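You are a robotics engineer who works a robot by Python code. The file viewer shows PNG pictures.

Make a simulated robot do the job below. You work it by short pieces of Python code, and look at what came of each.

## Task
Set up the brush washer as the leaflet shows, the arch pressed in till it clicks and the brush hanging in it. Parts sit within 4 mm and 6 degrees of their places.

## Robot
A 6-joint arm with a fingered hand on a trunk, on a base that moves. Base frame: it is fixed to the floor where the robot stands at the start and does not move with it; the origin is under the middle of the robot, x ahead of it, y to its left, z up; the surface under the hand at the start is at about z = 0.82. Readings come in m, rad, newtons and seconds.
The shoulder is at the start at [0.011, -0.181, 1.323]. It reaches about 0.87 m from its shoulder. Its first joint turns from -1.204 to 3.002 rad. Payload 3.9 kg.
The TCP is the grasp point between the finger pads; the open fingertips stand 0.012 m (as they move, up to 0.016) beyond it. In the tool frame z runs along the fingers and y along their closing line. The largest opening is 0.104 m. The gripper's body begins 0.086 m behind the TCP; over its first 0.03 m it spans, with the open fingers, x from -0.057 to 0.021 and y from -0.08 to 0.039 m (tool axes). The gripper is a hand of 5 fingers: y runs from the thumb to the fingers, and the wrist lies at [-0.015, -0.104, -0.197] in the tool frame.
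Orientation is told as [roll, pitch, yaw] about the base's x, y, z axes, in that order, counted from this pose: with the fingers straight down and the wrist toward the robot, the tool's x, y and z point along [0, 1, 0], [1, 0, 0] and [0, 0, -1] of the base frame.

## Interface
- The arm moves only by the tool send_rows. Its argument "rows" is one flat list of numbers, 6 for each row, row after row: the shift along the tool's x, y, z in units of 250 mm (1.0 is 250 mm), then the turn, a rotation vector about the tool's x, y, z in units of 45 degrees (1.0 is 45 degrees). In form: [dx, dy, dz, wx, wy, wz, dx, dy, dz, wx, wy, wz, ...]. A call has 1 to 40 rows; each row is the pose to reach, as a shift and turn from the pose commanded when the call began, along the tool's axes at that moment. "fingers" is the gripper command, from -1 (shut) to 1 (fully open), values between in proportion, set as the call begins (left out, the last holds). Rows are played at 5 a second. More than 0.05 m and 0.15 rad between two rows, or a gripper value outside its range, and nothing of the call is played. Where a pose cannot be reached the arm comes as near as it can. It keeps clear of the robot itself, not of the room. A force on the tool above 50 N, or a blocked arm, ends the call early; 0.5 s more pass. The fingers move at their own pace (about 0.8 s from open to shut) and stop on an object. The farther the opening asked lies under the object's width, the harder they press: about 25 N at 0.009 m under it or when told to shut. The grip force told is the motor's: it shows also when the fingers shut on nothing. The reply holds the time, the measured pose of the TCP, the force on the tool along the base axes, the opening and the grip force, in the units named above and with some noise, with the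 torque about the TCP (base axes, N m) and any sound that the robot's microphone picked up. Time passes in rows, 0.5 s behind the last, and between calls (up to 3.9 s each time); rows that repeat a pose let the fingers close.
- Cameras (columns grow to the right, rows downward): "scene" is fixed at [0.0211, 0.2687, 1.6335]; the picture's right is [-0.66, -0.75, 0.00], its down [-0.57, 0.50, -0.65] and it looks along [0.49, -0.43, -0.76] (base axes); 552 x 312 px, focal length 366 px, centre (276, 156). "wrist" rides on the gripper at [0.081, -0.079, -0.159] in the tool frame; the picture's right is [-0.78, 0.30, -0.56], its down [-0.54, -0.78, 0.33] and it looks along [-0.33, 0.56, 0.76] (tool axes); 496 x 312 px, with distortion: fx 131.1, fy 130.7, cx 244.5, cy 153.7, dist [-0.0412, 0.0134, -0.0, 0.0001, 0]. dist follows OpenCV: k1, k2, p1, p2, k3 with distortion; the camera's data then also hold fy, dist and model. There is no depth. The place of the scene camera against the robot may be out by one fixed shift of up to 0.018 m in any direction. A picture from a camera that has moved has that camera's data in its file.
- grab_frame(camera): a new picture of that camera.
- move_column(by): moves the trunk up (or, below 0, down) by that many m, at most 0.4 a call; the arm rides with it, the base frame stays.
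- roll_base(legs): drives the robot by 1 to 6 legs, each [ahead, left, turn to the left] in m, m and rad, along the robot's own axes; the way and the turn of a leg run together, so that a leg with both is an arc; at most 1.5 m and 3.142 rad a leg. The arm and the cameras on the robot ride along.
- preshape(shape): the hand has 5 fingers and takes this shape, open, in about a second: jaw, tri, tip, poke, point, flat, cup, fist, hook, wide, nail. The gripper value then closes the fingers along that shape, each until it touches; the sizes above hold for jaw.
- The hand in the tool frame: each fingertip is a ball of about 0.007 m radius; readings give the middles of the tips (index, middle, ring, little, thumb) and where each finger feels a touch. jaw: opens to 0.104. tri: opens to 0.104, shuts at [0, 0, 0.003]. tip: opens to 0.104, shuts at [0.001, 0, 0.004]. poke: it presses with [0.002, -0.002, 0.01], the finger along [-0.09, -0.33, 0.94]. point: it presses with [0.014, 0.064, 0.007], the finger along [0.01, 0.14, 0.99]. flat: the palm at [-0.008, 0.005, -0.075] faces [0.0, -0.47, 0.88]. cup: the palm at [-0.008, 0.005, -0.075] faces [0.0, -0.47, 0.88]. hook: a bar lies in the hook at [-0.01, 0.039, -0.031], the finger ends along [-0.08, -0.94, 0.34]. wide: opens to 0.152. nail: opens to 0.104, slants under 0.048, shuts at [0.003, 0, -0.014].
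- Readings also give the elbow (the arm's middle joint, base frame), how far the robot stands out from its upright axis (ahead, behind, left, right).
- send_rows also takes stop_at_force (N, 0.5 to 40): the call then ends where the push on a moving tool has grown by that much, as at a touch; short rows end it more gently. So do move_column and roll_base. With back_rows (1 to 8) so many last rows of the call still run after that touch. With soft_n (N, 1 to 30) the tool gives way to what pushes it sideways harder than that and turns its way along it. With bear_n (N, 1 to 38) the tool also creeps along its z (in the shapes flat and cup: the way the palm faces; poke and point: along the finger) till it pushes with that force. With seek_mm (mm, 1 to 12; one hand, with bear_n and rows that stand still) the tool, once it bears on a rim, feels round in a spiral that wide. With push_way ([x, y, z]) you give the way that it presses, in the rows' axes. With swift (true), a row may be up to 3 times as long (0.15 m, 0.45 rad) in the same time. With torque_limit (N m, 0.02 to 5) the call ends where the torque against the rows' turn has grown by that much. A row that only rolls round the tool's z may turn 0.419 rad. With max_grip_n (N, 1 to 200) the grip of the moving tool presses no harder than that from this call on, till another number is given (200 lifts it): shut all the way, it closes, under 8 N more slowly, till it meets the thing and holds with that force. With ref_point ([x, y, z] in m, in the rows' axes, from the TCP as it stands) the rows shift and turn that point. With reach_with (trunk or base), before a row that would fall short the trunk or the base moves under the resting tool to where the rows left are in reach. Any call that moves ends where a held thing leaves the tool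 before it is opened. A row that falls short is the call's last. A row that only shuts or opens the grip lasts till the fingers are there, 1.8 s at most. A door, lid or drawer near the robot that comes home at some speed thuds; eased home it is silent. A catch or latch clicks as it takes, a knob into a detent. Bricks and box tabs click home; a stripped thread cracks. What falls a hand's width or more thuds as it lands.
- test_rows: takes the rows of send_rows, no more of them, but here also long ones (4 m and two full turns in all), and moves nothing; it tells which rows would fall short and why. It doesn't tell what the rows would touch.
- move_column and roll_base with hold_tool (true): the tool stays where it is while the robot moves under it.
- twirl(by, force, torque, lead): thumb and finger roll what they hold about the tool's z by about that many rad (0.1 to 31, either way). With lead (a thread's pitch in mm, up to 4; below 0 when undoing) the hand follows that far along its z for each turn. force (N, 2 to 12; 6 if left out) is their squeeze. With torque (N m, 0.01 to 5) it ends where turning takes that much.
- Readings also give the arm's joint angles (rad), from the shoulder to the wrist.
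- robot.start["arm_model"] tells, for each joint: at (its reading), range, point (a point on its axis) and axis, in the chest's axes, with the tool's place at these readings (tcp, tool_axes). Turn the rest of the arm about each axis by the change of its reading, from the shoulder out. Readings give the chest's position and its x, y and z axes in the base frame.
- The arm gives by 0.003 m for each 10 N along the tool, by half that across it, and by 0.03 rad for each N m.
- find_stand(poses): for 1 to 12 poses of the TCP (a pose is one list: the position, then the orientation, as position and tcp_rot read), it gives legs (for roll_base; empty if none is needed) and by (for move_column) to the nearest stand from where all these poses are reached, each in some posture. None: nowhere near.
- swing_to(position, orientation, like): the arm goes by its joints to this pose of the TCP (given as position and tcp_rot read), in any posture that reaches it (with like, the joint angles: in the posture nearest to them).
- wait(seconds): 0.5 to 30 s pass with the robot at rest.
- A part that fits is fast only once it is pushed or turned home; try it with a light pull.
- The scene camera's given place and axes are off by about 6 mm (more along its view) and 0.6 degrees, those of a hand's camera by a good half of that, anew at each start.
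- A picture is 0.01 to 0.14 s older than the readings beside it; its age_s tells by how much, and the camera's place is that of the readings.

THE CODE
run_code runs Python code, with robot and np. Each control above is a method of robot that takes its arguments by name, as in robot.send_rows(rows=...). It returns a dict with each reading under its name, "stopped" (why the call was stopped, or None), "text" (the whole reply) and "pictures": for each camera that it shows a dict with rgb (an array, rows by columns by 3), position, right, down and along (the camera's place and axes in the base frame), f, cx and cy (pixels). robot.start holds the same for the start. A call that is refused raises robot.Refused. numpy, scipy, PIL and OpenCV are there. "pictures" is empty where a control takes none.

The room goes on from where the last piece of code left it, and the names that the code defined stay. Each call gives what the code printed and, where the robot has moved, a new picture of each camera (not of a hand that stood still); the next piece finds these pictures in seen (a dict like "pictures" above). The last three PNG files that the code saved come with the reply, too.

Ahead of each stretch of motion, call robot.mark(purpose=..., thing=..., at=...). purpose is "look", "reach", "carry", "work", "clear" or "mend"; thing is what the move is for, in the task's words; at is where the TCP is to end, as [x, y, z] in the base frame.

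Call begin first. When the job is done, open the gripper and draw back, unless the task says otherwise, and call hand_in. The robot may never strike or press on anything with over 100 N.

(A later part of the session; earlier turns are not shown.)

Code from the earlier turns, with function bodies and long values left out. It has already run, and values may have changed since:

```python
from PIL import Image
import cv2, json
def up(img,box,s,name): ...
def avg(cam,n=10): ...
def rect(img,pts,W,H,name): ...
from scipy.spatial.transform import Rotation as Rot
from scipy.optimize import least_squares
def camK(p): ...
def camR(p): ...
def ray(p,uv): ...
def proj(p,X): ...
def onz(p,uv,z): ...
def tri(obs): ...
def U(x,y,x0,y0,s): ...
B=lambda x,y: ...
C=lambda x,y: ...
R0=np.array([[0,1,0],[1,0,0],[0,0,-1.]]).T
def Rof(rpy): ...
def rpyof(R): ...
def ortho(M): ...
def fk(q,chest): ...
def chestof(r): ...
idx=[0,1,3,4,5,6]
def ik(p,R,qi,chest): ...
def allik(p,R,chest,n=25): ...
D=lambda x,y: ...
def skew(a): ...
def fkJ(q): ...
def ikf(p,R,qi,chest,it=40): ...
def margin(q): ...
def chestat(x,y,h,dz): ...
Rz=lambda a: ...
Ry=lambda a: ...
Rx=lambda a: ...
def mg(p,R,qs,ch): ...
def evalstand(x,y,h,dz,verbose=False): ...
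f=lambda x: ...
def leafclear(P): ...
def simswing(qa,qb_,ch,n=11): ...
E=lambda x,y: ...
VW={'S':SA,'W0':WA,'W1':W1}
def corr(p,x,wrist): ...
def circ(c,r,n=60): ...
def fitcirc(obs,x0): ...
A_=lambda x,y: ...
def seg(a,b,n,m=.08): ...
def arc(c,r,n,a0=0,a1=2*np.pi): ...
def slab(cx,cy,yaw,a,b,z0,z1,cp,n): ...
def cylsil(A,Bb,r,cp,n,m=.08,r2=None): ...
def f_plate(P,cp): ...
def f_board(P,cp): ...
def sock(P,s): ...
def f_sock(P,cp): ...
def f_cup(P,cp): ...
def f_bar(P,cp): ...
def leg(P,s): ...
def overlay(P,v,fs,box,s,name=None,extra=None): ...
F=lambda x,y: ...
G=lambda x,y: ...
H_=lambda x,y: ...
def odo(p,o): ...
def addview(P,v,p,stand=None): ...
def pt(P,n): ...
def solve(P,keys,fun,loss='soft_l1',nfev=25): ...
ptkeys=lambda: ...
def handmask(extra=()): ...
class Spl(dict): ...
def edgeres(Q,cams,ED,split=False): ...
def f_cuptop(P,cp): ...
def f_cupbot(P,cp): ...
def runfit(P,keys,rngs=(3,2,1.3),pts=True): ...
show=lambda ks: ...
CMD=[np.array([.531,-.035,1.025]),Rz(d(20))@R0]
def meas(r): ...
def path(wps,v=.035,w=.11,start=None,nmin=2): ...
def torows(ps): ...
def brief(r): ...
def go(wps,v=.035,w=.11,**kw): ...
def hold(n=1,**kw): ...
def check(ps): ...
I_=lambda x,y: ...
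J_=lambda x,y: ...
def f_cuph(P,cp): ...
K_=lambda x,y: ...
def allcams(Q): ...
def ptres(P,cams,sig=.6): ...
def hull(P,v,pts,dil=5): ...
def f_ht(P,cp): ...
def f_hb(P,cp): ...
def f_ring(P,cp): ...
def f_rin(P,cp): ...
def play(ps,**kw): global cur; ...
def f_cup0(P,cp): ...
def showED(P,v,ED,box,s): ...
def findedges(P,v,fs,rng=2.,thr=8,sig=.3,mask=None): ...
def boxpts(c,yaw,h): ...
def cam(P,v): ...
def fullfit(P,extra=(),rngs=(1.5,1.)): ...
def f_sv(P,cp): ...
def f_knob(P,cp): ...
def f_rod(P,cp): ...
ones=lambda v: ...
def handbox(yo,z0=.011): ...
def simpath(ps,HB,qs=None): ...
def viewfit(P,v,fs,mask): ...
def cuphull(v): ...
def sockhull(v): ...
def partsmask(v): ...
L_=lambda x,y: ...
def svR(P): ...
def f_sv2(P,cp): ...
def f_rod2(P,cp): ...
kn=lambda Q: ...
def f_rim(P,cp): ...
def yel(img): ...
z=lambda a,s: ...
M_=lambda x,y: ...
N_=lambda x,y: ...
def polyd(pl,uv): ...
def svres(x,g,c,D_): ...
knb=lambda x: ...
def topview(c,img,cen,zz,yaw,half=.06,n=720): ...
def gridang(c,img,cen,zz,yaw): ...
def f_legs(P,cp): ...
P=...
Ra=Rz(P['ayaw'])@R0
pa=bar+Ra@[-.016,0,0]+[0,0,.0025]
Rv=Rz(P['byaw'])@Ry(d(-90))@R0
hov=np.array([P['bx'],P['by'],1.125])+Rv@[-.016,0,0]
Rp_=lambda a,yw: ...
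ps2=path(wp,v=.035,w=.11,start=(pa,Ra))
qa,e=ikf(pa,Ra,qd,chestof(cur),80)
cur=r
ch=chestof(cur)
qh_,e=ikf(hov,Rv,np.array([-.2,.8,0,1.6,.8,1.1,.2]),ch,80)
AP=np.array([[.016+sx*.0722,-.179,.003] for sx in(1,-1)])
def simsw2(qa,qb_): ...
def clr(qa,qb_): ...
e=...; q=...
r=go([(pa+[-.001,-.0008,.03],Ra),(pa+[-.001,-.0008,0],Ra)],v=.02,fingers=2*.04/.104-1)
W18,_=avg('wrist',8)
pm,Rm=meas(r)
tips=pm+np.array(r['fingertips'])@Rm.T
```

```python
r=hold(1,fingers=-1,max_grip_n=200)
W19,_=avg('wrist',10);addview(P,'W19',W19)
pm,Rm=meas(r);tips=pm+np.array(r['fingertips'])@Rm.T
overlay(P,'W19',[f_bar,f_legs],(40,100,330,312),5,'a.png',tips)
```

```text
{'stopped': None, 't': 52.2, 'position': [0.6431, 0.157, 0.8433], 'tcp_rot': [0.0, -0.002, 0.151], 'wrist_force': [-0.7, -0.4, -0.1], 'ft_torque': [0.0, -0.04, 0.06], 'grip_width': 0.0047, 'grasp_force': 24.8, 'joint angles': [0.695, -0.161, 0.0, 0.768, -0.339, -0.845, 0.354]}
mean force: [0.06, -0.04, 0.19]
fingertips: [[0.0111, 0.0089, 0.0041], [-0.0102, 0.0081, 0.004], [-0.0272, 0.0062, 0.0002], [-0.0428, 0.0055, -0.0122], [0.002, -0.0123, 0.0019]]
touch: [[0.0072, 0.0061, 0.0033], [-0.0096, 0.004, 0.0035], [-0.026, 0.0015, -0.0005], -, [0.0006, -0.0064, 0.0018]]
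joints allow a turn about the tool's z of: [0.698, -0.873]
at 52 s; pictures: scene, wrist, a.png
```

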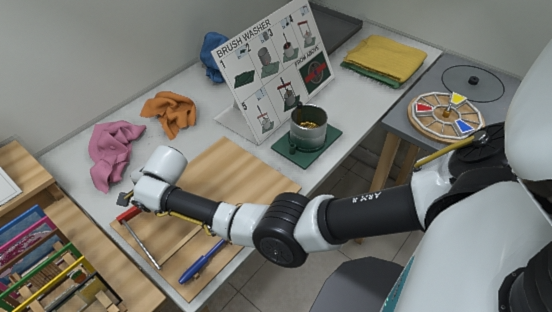

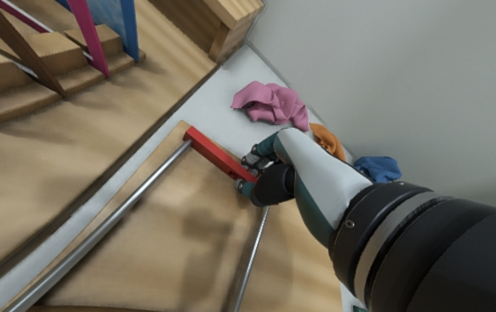

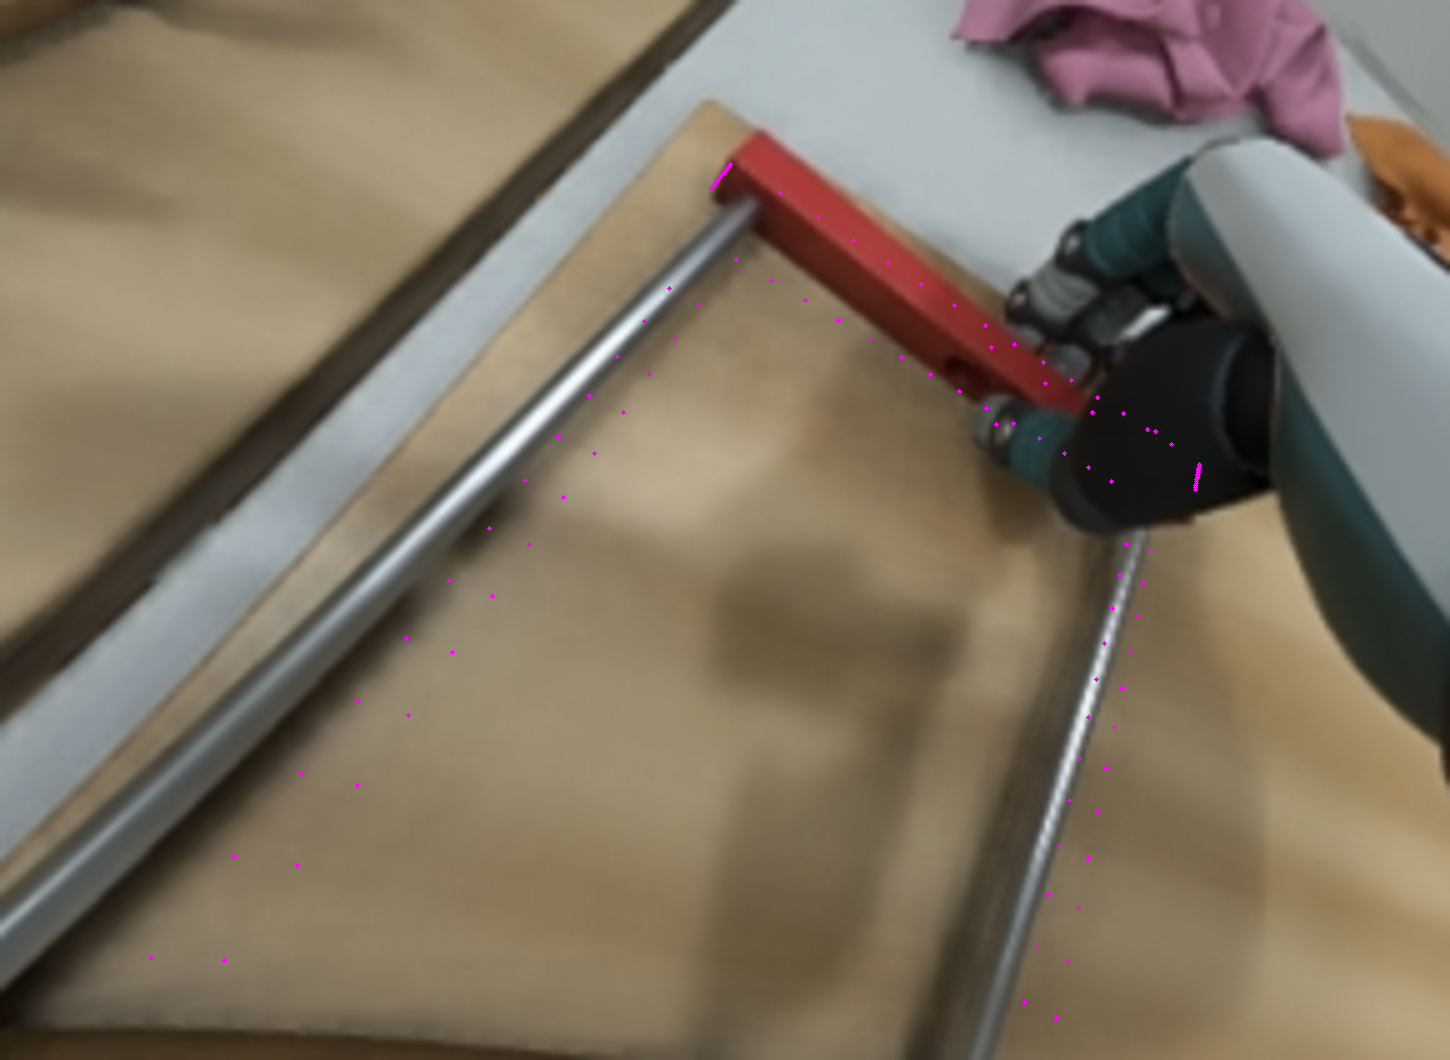

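```python
p0=CMD[0].copy()
ps=path([(p0+[0,0,.035],Rp_(5,8.4)),(np.array([.642,.125,.99]),Rp_(24,10)),(np.array([.63,.05,1.10]),Rp_(40,10))],v=.035);check(ps)
robot.mark(purpose='carry',thing='arch',at=[.537,-.313,1.02])
r=play(ps)
W20,_=avg('wrist',10);S20,_=avg('scene',10);addview(P,'W20',W20);VW['S20']=S20
up(W20['rgb'],(0,90,340,312),4,'a.png');up(S20['rgb'],(60,20,320,250),4,'b.png')
```

```text
every row is in reach
fingertips at the last pose, as now bent (base frame): [[0.637, 0.063, 1.101], [0.64, 0.042, 1.101], [0.639, 0.024, 1.103], [0.634, 0.007, 1.112], [0.622, 0.051, 1.089]]
{'stopped': None, 't': 54.7, 'position': [0.6287, 0.0506, 1.0989], 'tcp_rot': [-0.003, -0.696, 0.18], 'wrist_force': [0.2, 0.4, -0.8], 'ft_torque': [-0.02, -0.06, 0.01], 'grip_width': 0.0043, 'grasp_force': 25.3, 'joint angles': [0.333, -0.023, 0.0, 1.887, -0.171, -0.878, 0.115]}
fingertips: [[0.009, 0.0092, 0.0036], [-0.0102, 0.0081, 0.004], [-0.0281, 0.0033, -0.0007], [-0.0419, 0.0063, -0.0129], [0.0005, -0.0105, 0.0021]]
touch: [[0.0086, 0.0079, 0.0057], [-0.009, 0.0031, 0.0031], [-0.0268, -0.0009, -0.0022], -, [-0.0002, -0.0067, 0.0015]]
joints allow a turn about the tool's z of: [0.524, -2.269]
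at 55 s; pictures: scene, wrist, a.png, b.png
```

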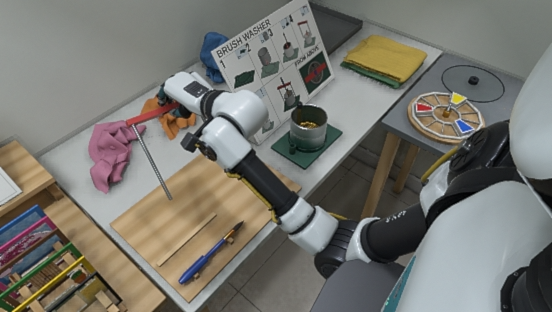

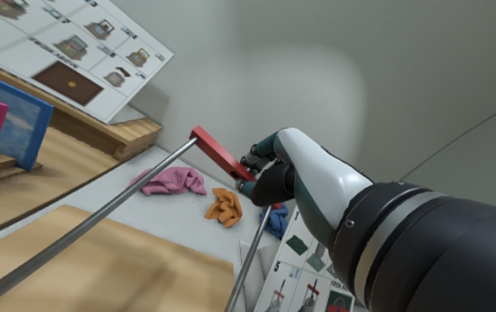

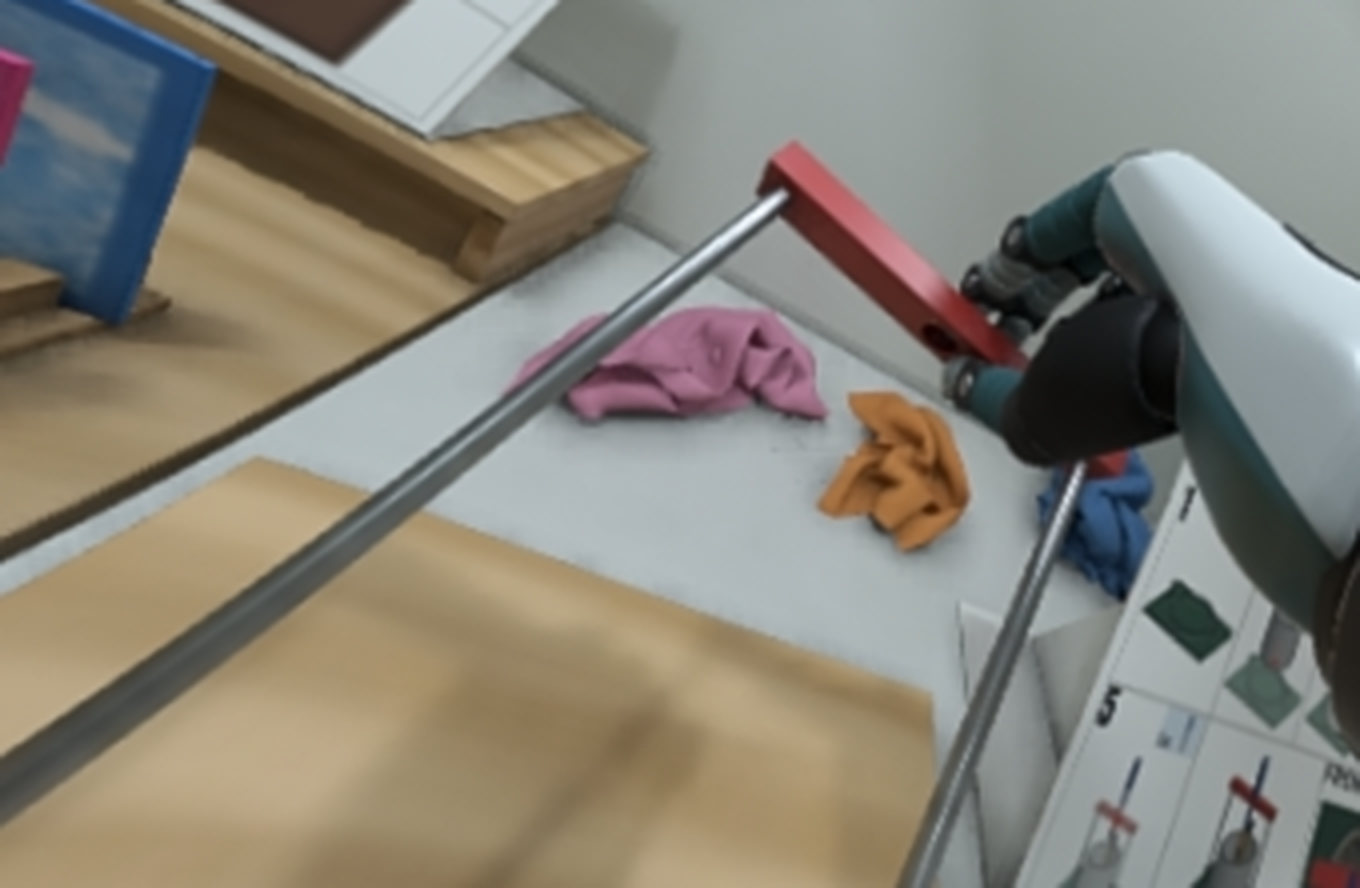

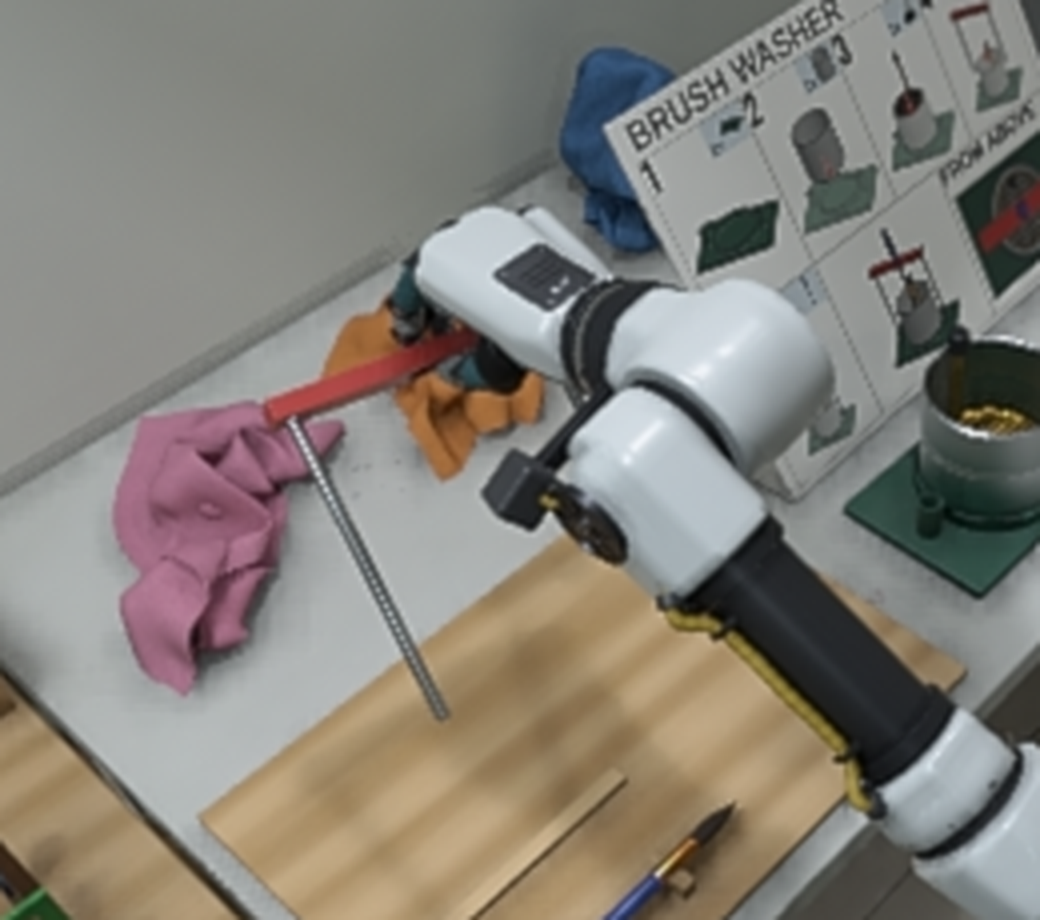

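```python
AL=.179;AW=.013;AT=.005;AB=.081;ASD=.0722;ALR=.0037
def archpose(x):return np.array(x[:3]),Rot.from_rotvec(x[3:6]).as_matrix()
def archres(x,c,D_):
    p,R=archpose(x);T=lambda a:np.atleast_2d(a)@R.T+p;o=[]
    for a,uv in D_.get('pts',[]):o+=list(proj(c,T(a))[0]-uv)
    for (a,b),uvs in D_.get('lines',[]):
        A=T(np.linspace(a,b,40));cc=(A-c['position'])@camR(c);A=A[(cc[:,2]>.02)&(np.hypot(cc[:,0],cc[:,1])<2.6*cc[:,2])]
        pl=proj(c,A);o+=[polyd(pl,np.array(uv)) for uv in uvs]
    return np.array(o)/.4
LL=([ASD,.01,0],[ASD,-.19,0]);LR=([-ASD,.01,0],[-ASD,-.19,0])
O_=lambda x,y:U(x,y,0,90,4);Q_=lambda x,y:U(x,y,60,20,4)
dW=dict(pts=[([AB,AT,-AW],O_(794,140)),([AB,-AT,-AW],O_(771,160)),([AB,-AT,AW],O_(756,194)),([0,-AT,0],O_(937,338))],lines=[(LL,[O_(770,205),O_(560,375),O_(300,578),O_(50,758)]),(LR,[O_(1075,480),O_(1010,645),O_(935,840)])])
dS=dict(pts=[([ASD,-AL,0],Q_(444,717))],lines=[(LL,[Q_(296,430),Q_(370,572)])])
pm,Rm=meas(r)
x0=np.r_[pm+Rm@[.014,.003,.002],Rot.from_matrix(Rm@Rz(.22)).as_rotvec()]
def inhand(x,pm,Rm):
    p,R=archpose(x);print('in hand',Rm.T@(p-pm),np.degrees(Rot.from_matrix(Rm.T@R).as_rotvec()));return Rm.T@(p-pm),Rm.T@R
for us in(0,1):
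    s=least_squares(lambda x:np.r_[archres(x,cam(P,'W20'),dW),us*archres(x,cam(P,'S20'),dS)],x0);print(s.cost,np.round(archres(s.x,cam(P,'S20'),dS)*.4,1));IH=inhand(s.x,pm,Rm)
```

```text
7.136813792541999 [2.1 1.4 0.7 0.8]
in hand [0.0136 0.     0.0007] [ 2.3144 -3.1827 13.4729]
17.011431550042648 [0.9 0.9 0.1 0.1]
in hand [0.0135 0.002  0.002 ] [ 2.4534 -4.8308 13.56  ]
at 55 s; pictures: none, as the robot has not moved
```

```python
ch=chestof(cur);qc=np.array(cur['joint angles'])
def handfor(pb,Rb=None):
    Rb=Rv if Rb is None else Rb;R=Rb@IH[1].T;return np.array(pb)-R@IH[0],R
AP=np.array([IH[0]+IH[1]@[sx*ASD,-AL,0] for sx in(1,-1)])
pe,Re=handfor([.565,-.14,1.135]);qe,e=ikf(pe,Re,np.array([-.22,.71,0,1.87,1.12,.72,-.55]),ch,80);print(qe,e,clr(qc,qe));simsw2(qc,qe)
ps=path([handfor([.545,-.25,1.135]),handfor([P['bx'],P['by'],1.11]),handfor([P['bx'],P['by'],1.012])],start=(pe,Re));simpath(ps,handbox(.05),qe)
print(rpyof(Re),np.abs(Rof(rpyof(Re))-Re).max())
```

```text
[-0.2295  0.7684  0.      1.7532  0.7655  0.7573 -0.3229] 1.53152005041411e-07 (np.float64(0.05230967474839689), np.float64(0.11275738152834747), np.float64(1.0884085360386733))
0.0 [0.626 0.055 1.102] rpy [  0. -40.   2.] tips [0.489 0.158 0.999] [0.48  0.014 0.988] leaf 0.178 wrist [0.43 0.   1.19] elb [ 0.16 -0.01  1.02]
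0.08 [0.632 0.045 1.096] rpy [ -1. -45.   5.] tips [0.499 0.139 0.981] [ 0.498 -0.005  0.972] leaf 0.17 wrist [ 0.43 -0.01  1.16] elb [ 0.16 -0.04  1.01]
0.17 [0.634 0.035 1.092] rpy [ -1. -49.   8.] tips [0.507 0.121 0.964] [ 0.513 -0.024  0.959] leaf 0.161 wrist [ 0.43 -0.03  1.14] elb [ 0.15 -0.06  1.01]
0.25 [0.634 0.023 1.09 ] rpy [ -2. -53.  11.] tips [0.515 0.102 0.951] [ 0.527 -0.042  0.947] leaf 0.148 wrist [ 0.43 -0.05  1.13] elb [ 0.14 -0.09  1.01]
0.33 [0.632 0.009 1.088] rpy [ -2. -58.  13.] tips [0.521 0.084 0.94 ] [ 0.538 -0.059  0.939] leaf 0.136 wrist [ 0.42 -0.07  1.11] elb [ 0.13 -0.11  1.01]
0.42 [ 0.628 -0.005  1.089] rpy [ -3. -62.  15.] tips [0.527 0.066 0.932] [ 0.548 -0.077  0.932] leaf 0.125 wrist [ 0.42 -0.09  1.09] elb [ 0.12 -0.14  1.01]
0.5 [ 0.622 -0.022  1.091] rpy [ -3. -66.  16.] tips [0.531 0.048 0.927] [ 0.555 -0.094  0.929] leaf 0.118 wrist [ 0.42 -0.11  1.08] elb [ 0.12 -0.16  1.02]
0.58 [ 0.614 -0.04   1.095] rpy [ -3. -71.  17.] tips [0.536 0.03  0.925] [ 0.562 -0.112  0.927] leaf 0.113 wrist [ 0.41 -0.13  1.07] elb [ 0.11 -0.18  1.02]
0.67 [ 0.606 -0.06   1.1  ] rpy [ -4. -75.  18.] tips [0.539 0.012 0.926] [ 0.566 -0.13   0.928] leaf 0.113 wrist [ 0.41 -0.16  1.06] elb [ 0.1  -0.21  1.03]
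0.75 [ 0.597 -0.081  1.107] rpy [ -4. -79.  18.] tips [ 0.543 -0.007  0.929] [ 0.57  -0.149  0.932] leaf 0.119 wrist [ 0.4  -0.18  1.05] elb [ 0.09 -0.23  1.04]
0.83 [ 0.587 -0.104  1.115] rpy [ -5. -84.  17.] tips [ 0.547 -0.027  0.936] [ 0.573 -0.169  0.938] leaf 0.131 wrist [ 0.4  -0.2   1.04] elb [ 0.09 -0.25  1.06]
0.92 [ 0.577 -0.128  1.125] rpy [ -6. -88.  16.] tips [ 0.551 -0.047  0.945] [ 0.574 -0.19   0.946] leaf 0.147 wrist [ 0.39 -0.22  1.04] elb [ 0.08 -0.27  1.07]
1.0 [ 0.566 -0.154  1.136] rpy [ -7. -92.  15.] tips [ 0.555 -0.069  0.956] [ 0.575 -0.211  0.956] leaf 0.161 wrist [ 0.39 -0.24  1.03] elb [ 0.08 -0.29  1.09]
(np.float64(0.164), np.float64(0.77), np.float64(0.0), [-0.26, 0.81, 1.74, 0.8, 0.8, -0.32])
(np.float64(0.17), np.float64(0.8), np.float64(0.0), [-0.31, 0.9, 1.71, 0.87, 0.88, -0.3])
(np.float64(0.179), np.float64(0.78), np.float64(0.0), [-0.38, 0.99, 1.67, 0.93, 0.98, -0.27])
(np.float64(0.189), np.float64(0.72), np.float64(0.0), [-0.43, 1.06, 1.62, 0.98, 1.07, -0.23])
(np.float64(0.198), np.float64(0.69), np.float64(0.0), [-0.47, 1.09, 1.53, 0.98, 1.15, -0.15])
(np.float64(0.198), np.float64(0.75), np.float64(0.0), [-0.4, 1.02, 1.38, 0.85, 1.19, -0.02])
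(np.float64(0.187), np.float64(0.82), np.float64(0.0), [-0.31, 0.91, 1.27, 0.7, 1.19, 0.06])
(np.float64(0.172), np.float64(0.76), np.float64(0.0), [-0.19, 0.81, 1.1, 0.53, 1.24, 0.15])
(np.float64(0.157), np.float64(0.67), np.float64(0.0), [-0.07, 0.72, 0.9, 0.4, 1.33, 0.23])
(np.float64(0.149), np.float64(0.6), np.float64(0.0), [0.01, 0.68, 0.76, 0.32, 1.4, 0.27])
[-1.7074 -1.3304  1.9349] 7.771561172376096e-16
at 55 s; pictures: none, as the robot has not moved
```

```python
r=robot.swing_to(position=pe.tolist(),orientation=rpyof(Re).tolist(),like=[float(a) for a in qe]);brief(r);cur=r;CMD[:]=[pe,Re]
W21,_=avg('wrist',12);S21,_=avg('scene',12);addview(P,'W21',W21);VW['S21']=S21
pm,Rm=meas(r);print(pm-pe,Rot.from_matrix(Rm@Re.T).as_rotvec())
def setarch(P,p,R):
    P.update(zip(['A%d'%i for i in range(6)],np.r_[p,Rot.from_matrix(R@Rv.T).as_rotvec()]))
def getarch(P):return np.array([P['A0'],P['A1'],P['A2']]),Rot.from_rotvec([P['A3'],P['A4'],P['A5']]).as_matrix()@Rv
def f_alegs(P,cp):
    p,R=getarch(P);return sum([cylsil(p+R@[s*ASD,-.012,0],p+R@[s*ASD,-AL+.006,0],P.get('alr',ALR),cp,22,.02) for s in(1,-1)],[])
def f_abar(P,cp):
    p,R=getarch(P);c=R.T@(cp-p);h=np.array([AB,AT,AW]);o=[]
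    for ax in range(3):
        i,j=[k for k in range(3) if k!=ax]
        for si in(1,-1):
            for sj in(1,-1):
                if (si*c[i]>h[i])!=(sj*c[j]>h[j]):
                    a=np.zeros(3);a[i]=si*h[i];a[j]=sj*h[j];b=a.copy();a[ax]=-h[ax];b[ax]=h[ax];o.append(seg(p+R@a,p+R@b,(24,2,3)[ax],(.03,.3,.25)[ax]))
    return o
setarch(P,pm+Rm@IH[0],Rm@IH[1])
overlay(P,'W21',[f_alegs,f_abar,f_rim,f_knob],(0,60,372,312),4,'a.png');overlay(P,'S21',[f_alegs,f_abar],(180,20,380,200),6,'b.png')
```

```text
Traceback (most recent call last):
  File "code57", line 2, in <module>
    r=robot.swing_to(position=pe.tolist(),orientation=rpyof(Re).tolist(),like=[float(a) for a in qe]);brief(r);cur=r;CMD[:]=[pe,Re]
Refused: it found no way there; nothing moved
at 55 s; pictures: scene, wrist
```

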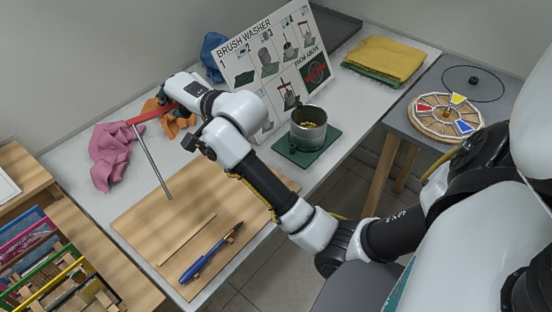

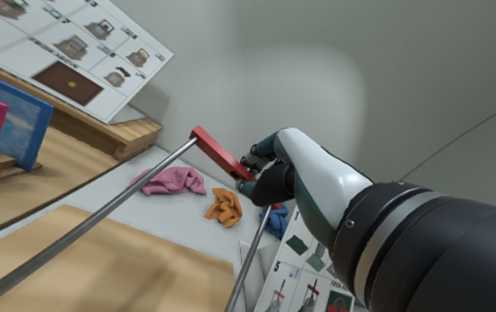

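```python
for pb in([.565,-.14,1.135],[P['bx'],P['by'],1.12],[P['bx'],P['by'],1.012]):
    t=robot.test_rows(rows=torows([handfor(pb)]));print(pb,t['text'],'\n')
    print(robot.find_stand(poses=[list(handfor(pb)[0])+list(rpyof(Re))])['text'])
psj=[fk(qc+(qe-qc)*s,ch)[:2] for s in np.linspace(0,1,16)]
off=CMD[0]-psj[0][0];psj=[(p+off,R) for p,R in psj[1:]]
t=robot.test_rows(rows=torows(psj));print(t['text']);print([k for k in t])
```

```text
[0.565, -0.14, 1.135] would fall short: row 1 (row 1: the arm can't take that pose from this posture; short by 0.124 m and 0.524 rad; another posture of the arm reaches the last pose; with reach_with the robot looks for a place from which the rows are in reach)
fingertips at the last pose, as now bent (base frame): [[0.567, -0.142, 1.142], [0.571, -0.16, 1.145], [0.571, -0.179, 1.145], [0.562, -0.195, 1.149], [0.569, -0.155, 1.124]] 

legs: []
by: 0.0
[np.float64(0.5343636507959971), np.float64(-0.2970424720852407), 1.12] would fall short: row 1 (row 1: the arm can't take that pose from this posture; short by 0.242 m and 0.611 rad; another posture of the arm reaches the last pose; with reach_with the robot looks for a place from which the rows are in reach)
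fingertips at the last pose, as now bent (base frame): [[0.536, -0.299, 1.127], [0.541, -0.317, 1.13], [0.54, -0.336, 1.13], [0.531, -0.352, 1.134], [0.538, -0.312, 1.109]] 

legs: [[0.0, -0.075, 0.0]]
by: 0.0
[np.float64(0.5343636507959971), np.float64(-0.2970424720852407), 1.012] would fall short: row 1 (row 1: the arm can't take that pose from this posture; short by 0.262 m and 0.646 rad; another posture of the arm reaches the last pose; with reach_with the robot looks for a place from which the rows are in reach)
fingertips at the last pose, as now bent (base frame): [[0.537, -0.299, 1.019], [0.541, -0.317, 1.022], [0.54, -0.336, 1.022], [0.531, -0.352, 1.026], [0.538, -0.312, 1.001]] 

legs: [[0.0, -0.075, 0.0]]
by: -0.1
every row is in reach
fingertips at the last pose, as now bent (base frame): [[0.571, -0.148, 1.14], [0.575, -0.166, 1.144], [0.574, -0.185, 1.144], [0.566, -0.201, 1.148], [0.572, -0.16, 1.122]]
['stopped', 'text', 'every row is in reach', 'fingertips at the last pose, as now bent (base frame)', 'pictures']
at 55 s; pictures: scene, wrist
```

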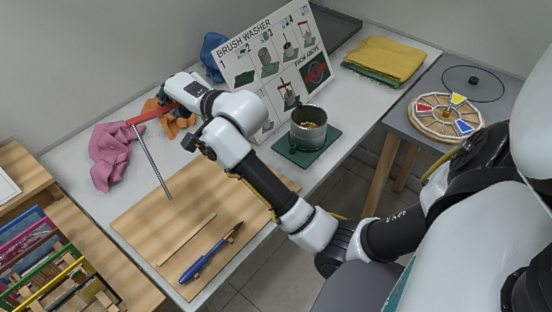

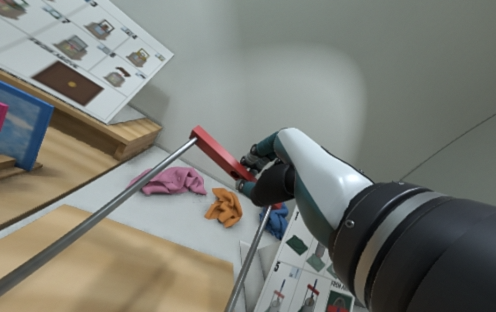

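```python
psj=[fk(qc+(qe-qc)*s,ch)[:2] for s in np.linspace(0,1,16)]
off=CMD[0]-psj[0][0];n=len(psj)-1;psj=[(p+off*(1-(i+1)/n),R) for i,(p,R) in enumerate(psj[1:])]
rest=path([handfor([.545,-.25,1.135]),handfor([P['bx'],P['by'],1.11]),handfor([P['bx'],P['by'],1.008])],start=(pe,Re),v=.025)
print(len(psj),len(rest));print(robot.test_rows(rows=torows(psj+rest))['text'])
for (p,R) in rest:print(np.round(p,3))
```

```text
15 13
every row is in reach
fingertips at the last pose, as now bent (base frame): [[0.537, -0.299, 1.015], [0.541, -0.317, 1.018], [0.54, -0.336, 1.018], [0.531, -0.352, 1.022], [0.538, -0.312, 0.997]]
[ 0.565 -0.164  1.136]
[ 0.561 -0.183  1.136]
[ 0.557 -0.207  1.136]
[ 0.553 -0.23   1.136]
[ 0.549 -0.252  1.136]
[ 0.544 -0.275  1.135]
[ 0.538 -0.3    1.124]
[ 0.536 -0.311  1.109]
[ 0.536 -0.311  1.092]
[ 0.536 -0.311  1.07 ]
[ 0.536 -0.311  1.045]
[ 0.536 -0.311  1.022]
[ 0.536 -0.311  1.009]
at 55 s; pictures: scene, wrist
```

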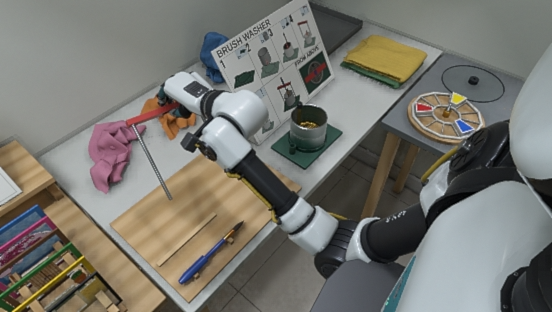

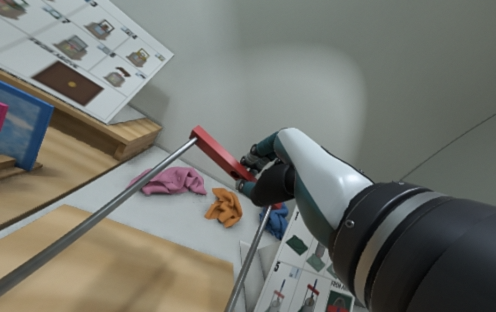

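```python
n=17;sp=np.minimum(np.minimum((np.arange(n)+1)/2.5,(n-np.arange(n))/2.5),1);ss=np.cumsum(sp)/sp.sum()
psj=[(lambda a:(a[0]+off*(1-s),a[1]))(fk(qc+(qe-qc)*s,ch)) for s in ss];psj[-1]=(pe,Re)
t=robot.test_rows(rows=torows(psj+rest))['text'];print(t)
assert t.startswith('every')
r=play(psj)
W21,_=avg('wrist',12);S21,_=avg('scene',12);addview(P,'W21',W21);VW['S21']=S21
pm,Rm=meas(r);print(pm-pe,Rot.from_matrix(Rm@Re.T).as_rotvec())
def setarch(P,p,R):
    P.update(zip(['A%d'%i for i in range(6)],np.r_[p,Rot.from_matrix(R@Rv.T).as_rotvec()]))
def getarch(P):return np.array([P['A0'],P['A1'],P['A2']]),Rot.from_rotvec([P['A3'],P['A4'],P['A5']]).as_matrix()@Rv
def f_alegs(P,cp):
    p,R=getarch(P);return sum([cylsil(p+R@[s*ASD,-.012,0],p+R@[s*ASD,-AL+.006,0],P.get('alr',ALR),cp,22,.02) for s in(1,-1)],[])
def f_abar(P,cp):
    p,R=getarch(P);c=R.T@(cp-p);h=np.array([AB,AT,AW]);o=[]
    for ax in range(3):
        i,j=[k for k in range(3) if k!=ax]
        for si in(1,-1):
            for sj in(1,-1):
                if (si*c[i]>h[i])!=(sj*c[j]>h[j]):
                    a=np.zeros(3);a[i]=si*h[i];a[j]=sj*h[j];b=a.copy();a[ax]=-h[ax];b[ax]=h[ax];o.append(seg(p+R@a,p+R@b,(24,2,3)[ax],(.03,.3,.25)[ax]))
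    return o
setarch(P,pm+Rm@IH[0],Rm@IH[1])
overlay(P,'W21',[f_alegs,f_abar,f_rim,f_knob],(0,60,372,312),4,'a.png');overlay(P,'S21',[f_alegs,f_abar],(180,20,380,200),6,'b.png')
```

```text
every row is in reach
fingertips at the last pose, as now bent (base frame): [[0.537, -0.299, 1.015], [0.541, -0.317, 1.018], [0.54, -0.336, 1.018], [0.531, -0.352, 1.022], [0.538, -0.312, 0.997]]
{'stopped': None, 't': 59.3, 'position': [0.5669, -0.1513, 1.1365], 'tcp_rot': [-1.707, -1.333, 1.933], 'wrist_force': [-0.5, 0.3, -0.9], 'ft_torque': [-0.04, 0.02, -0.05], 'grip_width': 0.0042, 'grasp_force': 24.1, 'joint angles': [-0.227, 0.756, 0.0, 1.782, 0.771, 0.733, -0.349]}
fingertips: [[0.008, 0.0076, 0.0041], [-0.0106, 0.0065, 0.0034], [-0.026, 0.0025, -0.001], [-0.0419, 0.0063, -0.0129], [0.0029, -0.0104, 0.003]]
touch: [[0.009, 0.0088, 0.0056], [-0.0101, 0.0032, 0.0031], [-0.0262, -0.002, -0.0026], -, [-0.0003, -0.0073, 0.002]]
joints allow a turn about the tool's z of: [2.094, -1.047]
[0.0007 0.0024 0.0003] [ 0.0024  0.001  -0.0015]
at 59 s; pictures: scene, wrist, a.png, b.png
```

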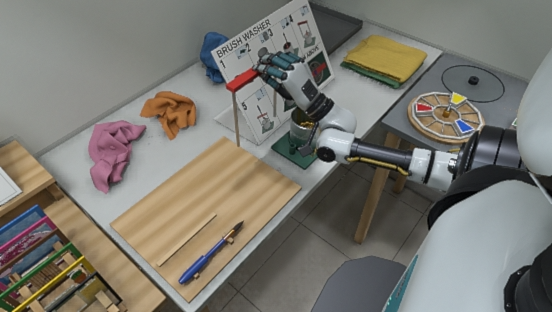

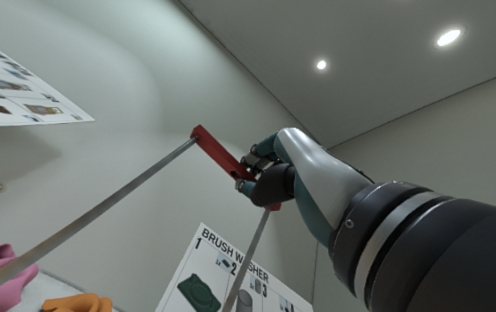

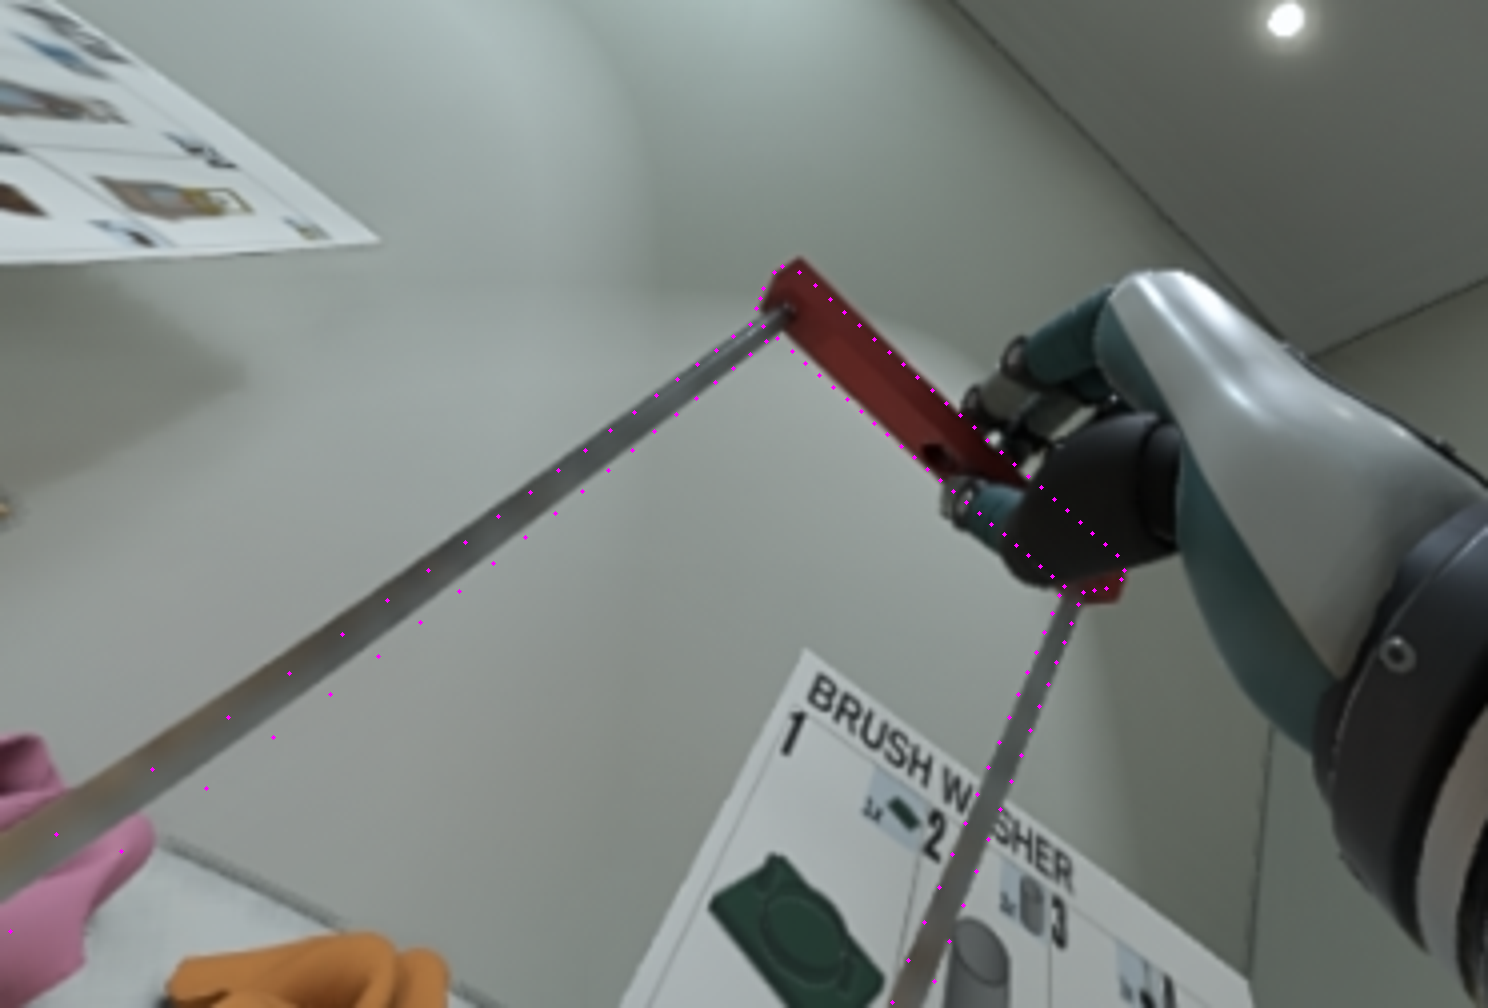

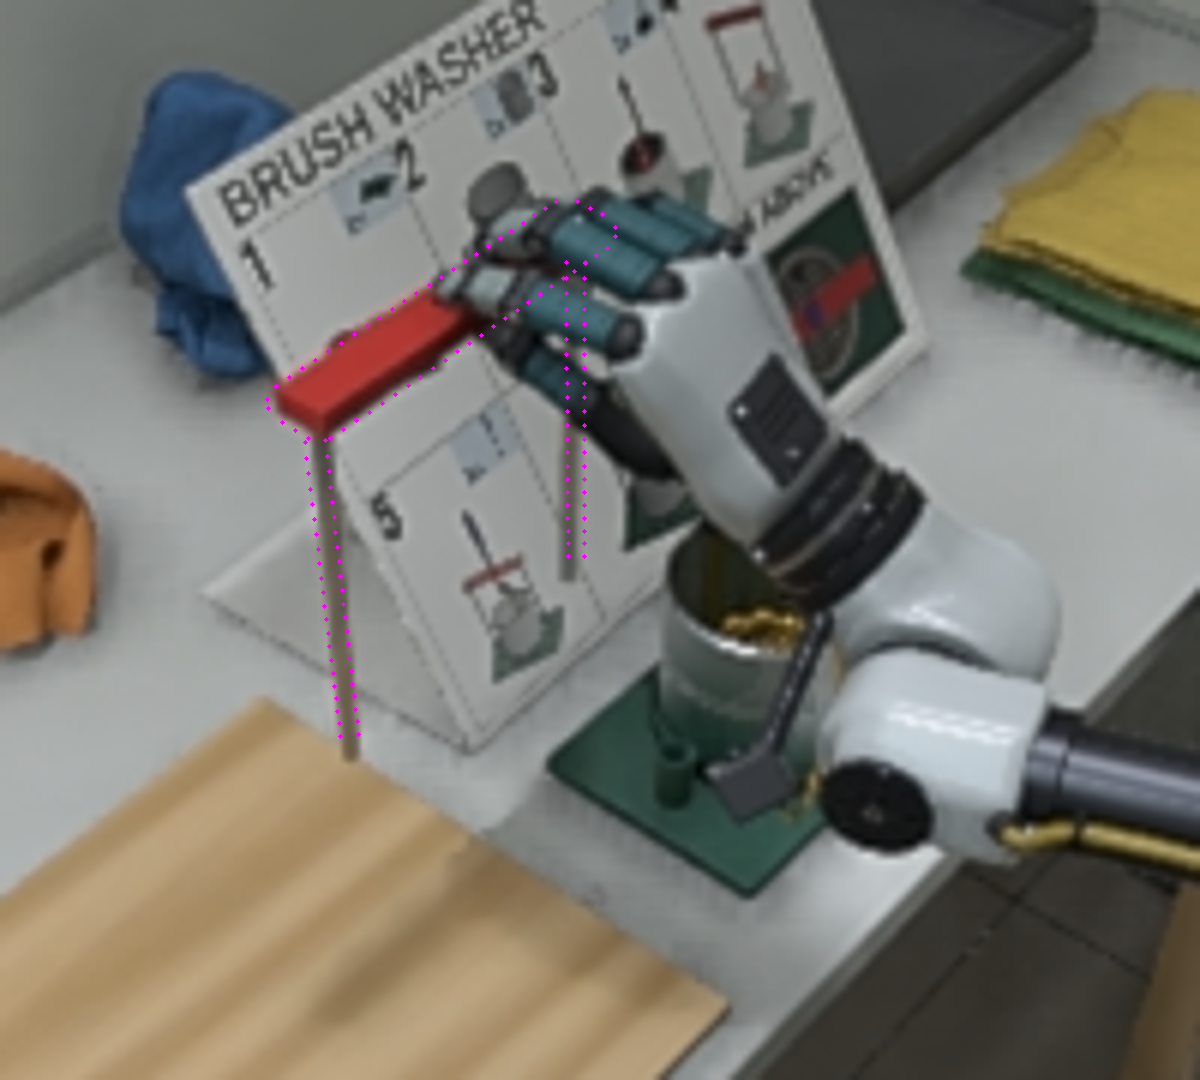

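```python
# leaflet as a reference plane
TLp=pt(P,'leafTL');P.update(Lx=TLp[0],Ly=TLp[1],Lz=TLp[2],Lyaw=.185,Ltilt=.515,Lw=.42,Lh=.30)
def leafR(P):return Rz(P['Lyaw'])@Ry(P['Ltilt'])
def leafpt(P,a,b):return np.array([P['Lx'],P['Ly'],P['Lz']])+leafR(P)@np.array([0,-a,-b])
def f_leaf(P,cp):return [seg(leafpt(P,0,0),leafpt(P,P['Lw'],0),24,.03),seg(leafpt(P,0,0),leafpt(P,0,P['Lh']*.6),12,.05)]
def leafimg(P,v,n=2.5):
    a,b=np.meshgrid(np.arange(-.02,.44,.001/n),np.arange(-.02,.32,.001/n));X=np.array([P['Lx'],P['Ly'],P['Lz']])+np.stack([0*a,-a,-b],-1).reshape(-1,3)@leafR(P).T
    uv=proj(cam(P,v),X).reshape(a.shape+(2,)).astype(np.float32);return cv2.remap(VW[v]['rgb'],uv[...,0],uv[...,1],cv2.INTER_CUBIC)
Image.fromarray(np.vstack([np.hstack([leafimg(P,v,1.6) for v in vv]) for vv in(('S','W0'),('W8','W21'))])).save('a.png')
R_=lambda x,y:U(x,y,0,60,4);T_=lambda x,y:U(x,y,180,20,6)
dW=dict(pts=[([AB,AT,-AW],R_(800,257)),([AB,-AT,-AW],R_(777,272)),([AB,-AT,AW],R_(760,305)),([0,-AT,0],R_(936,458)),([-AB,-AT,-AW],R_(1119,602))],lines=[(LL,[R_(770,324),R_(600,445),R_(400,590),R_(100,805)]),(LR,[R_(1068,612),R_(1010,755),R_(915,985)])])
dS=dict(pts=[([ASD,-AL,0],T_(351,757)),([-ASD,-AL,0],T_(568,579))],lines=[(LL,[T_(321,450),T_(336,600)]),(LR,[T_(571,430)])])
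x0=np.r_[pm+Rm@IH[0],Rot.from_matrix(Rm@IH[1]).as_rotvec()]
for us in(0,1):
    s=least_squares(lambda x:np.r_[archres(x,cam(P,'W21'),dW),us*archres(x,cam(P,'S21'),dS)],x0);print(s.cost,np.round(archres(s.x,cam(P,'S21'),dS)*.4,1),np.round(archres(s.x,cam(P,'W21'),dW)*.4,1));IH2=inhand(s.x,pm,Rm)
setarch(P,*archpose(s.x))
overlay(P,'W21',[f_alegs,f_abar,f_leaf],(0,60,372,312),4,'b.png');overlay(P,'S21',[f_alegs,f_abar,f_leaf],(200,20,340,160),8,'c.png')
```

```text
16.151736220686058 [2.  1.3 1.3 0.7 2.  1.8 0.9] [-0.2 -0.4  0.  -0.6 -0.5  1.2  1.1  0.1 -0.1 -0.1 -0.4  0.5  0.9 -0.7 -0.  -0.3 -0.1]
in hand [ 0.0126 -0.0009 -0.0018] [ 2.6736 -1.9336 15.1027]
33.19241952447451 [0.1 0.3 0.6 0.6 1.  0.5 0.7] [-0.4 -0.1 -0.2 -0.3 -0.1  1.5  1.  -0.4  0.3 -0.6 -0.2  0.6  1.  -0.6  0.1 -0.6 -1.3]
in hand [ 0.0127  0.0001 -0.0012] [ 2.0066 -3.4104 15.3242]
at 59 s; pictures: a.png, b.png, c.png
```

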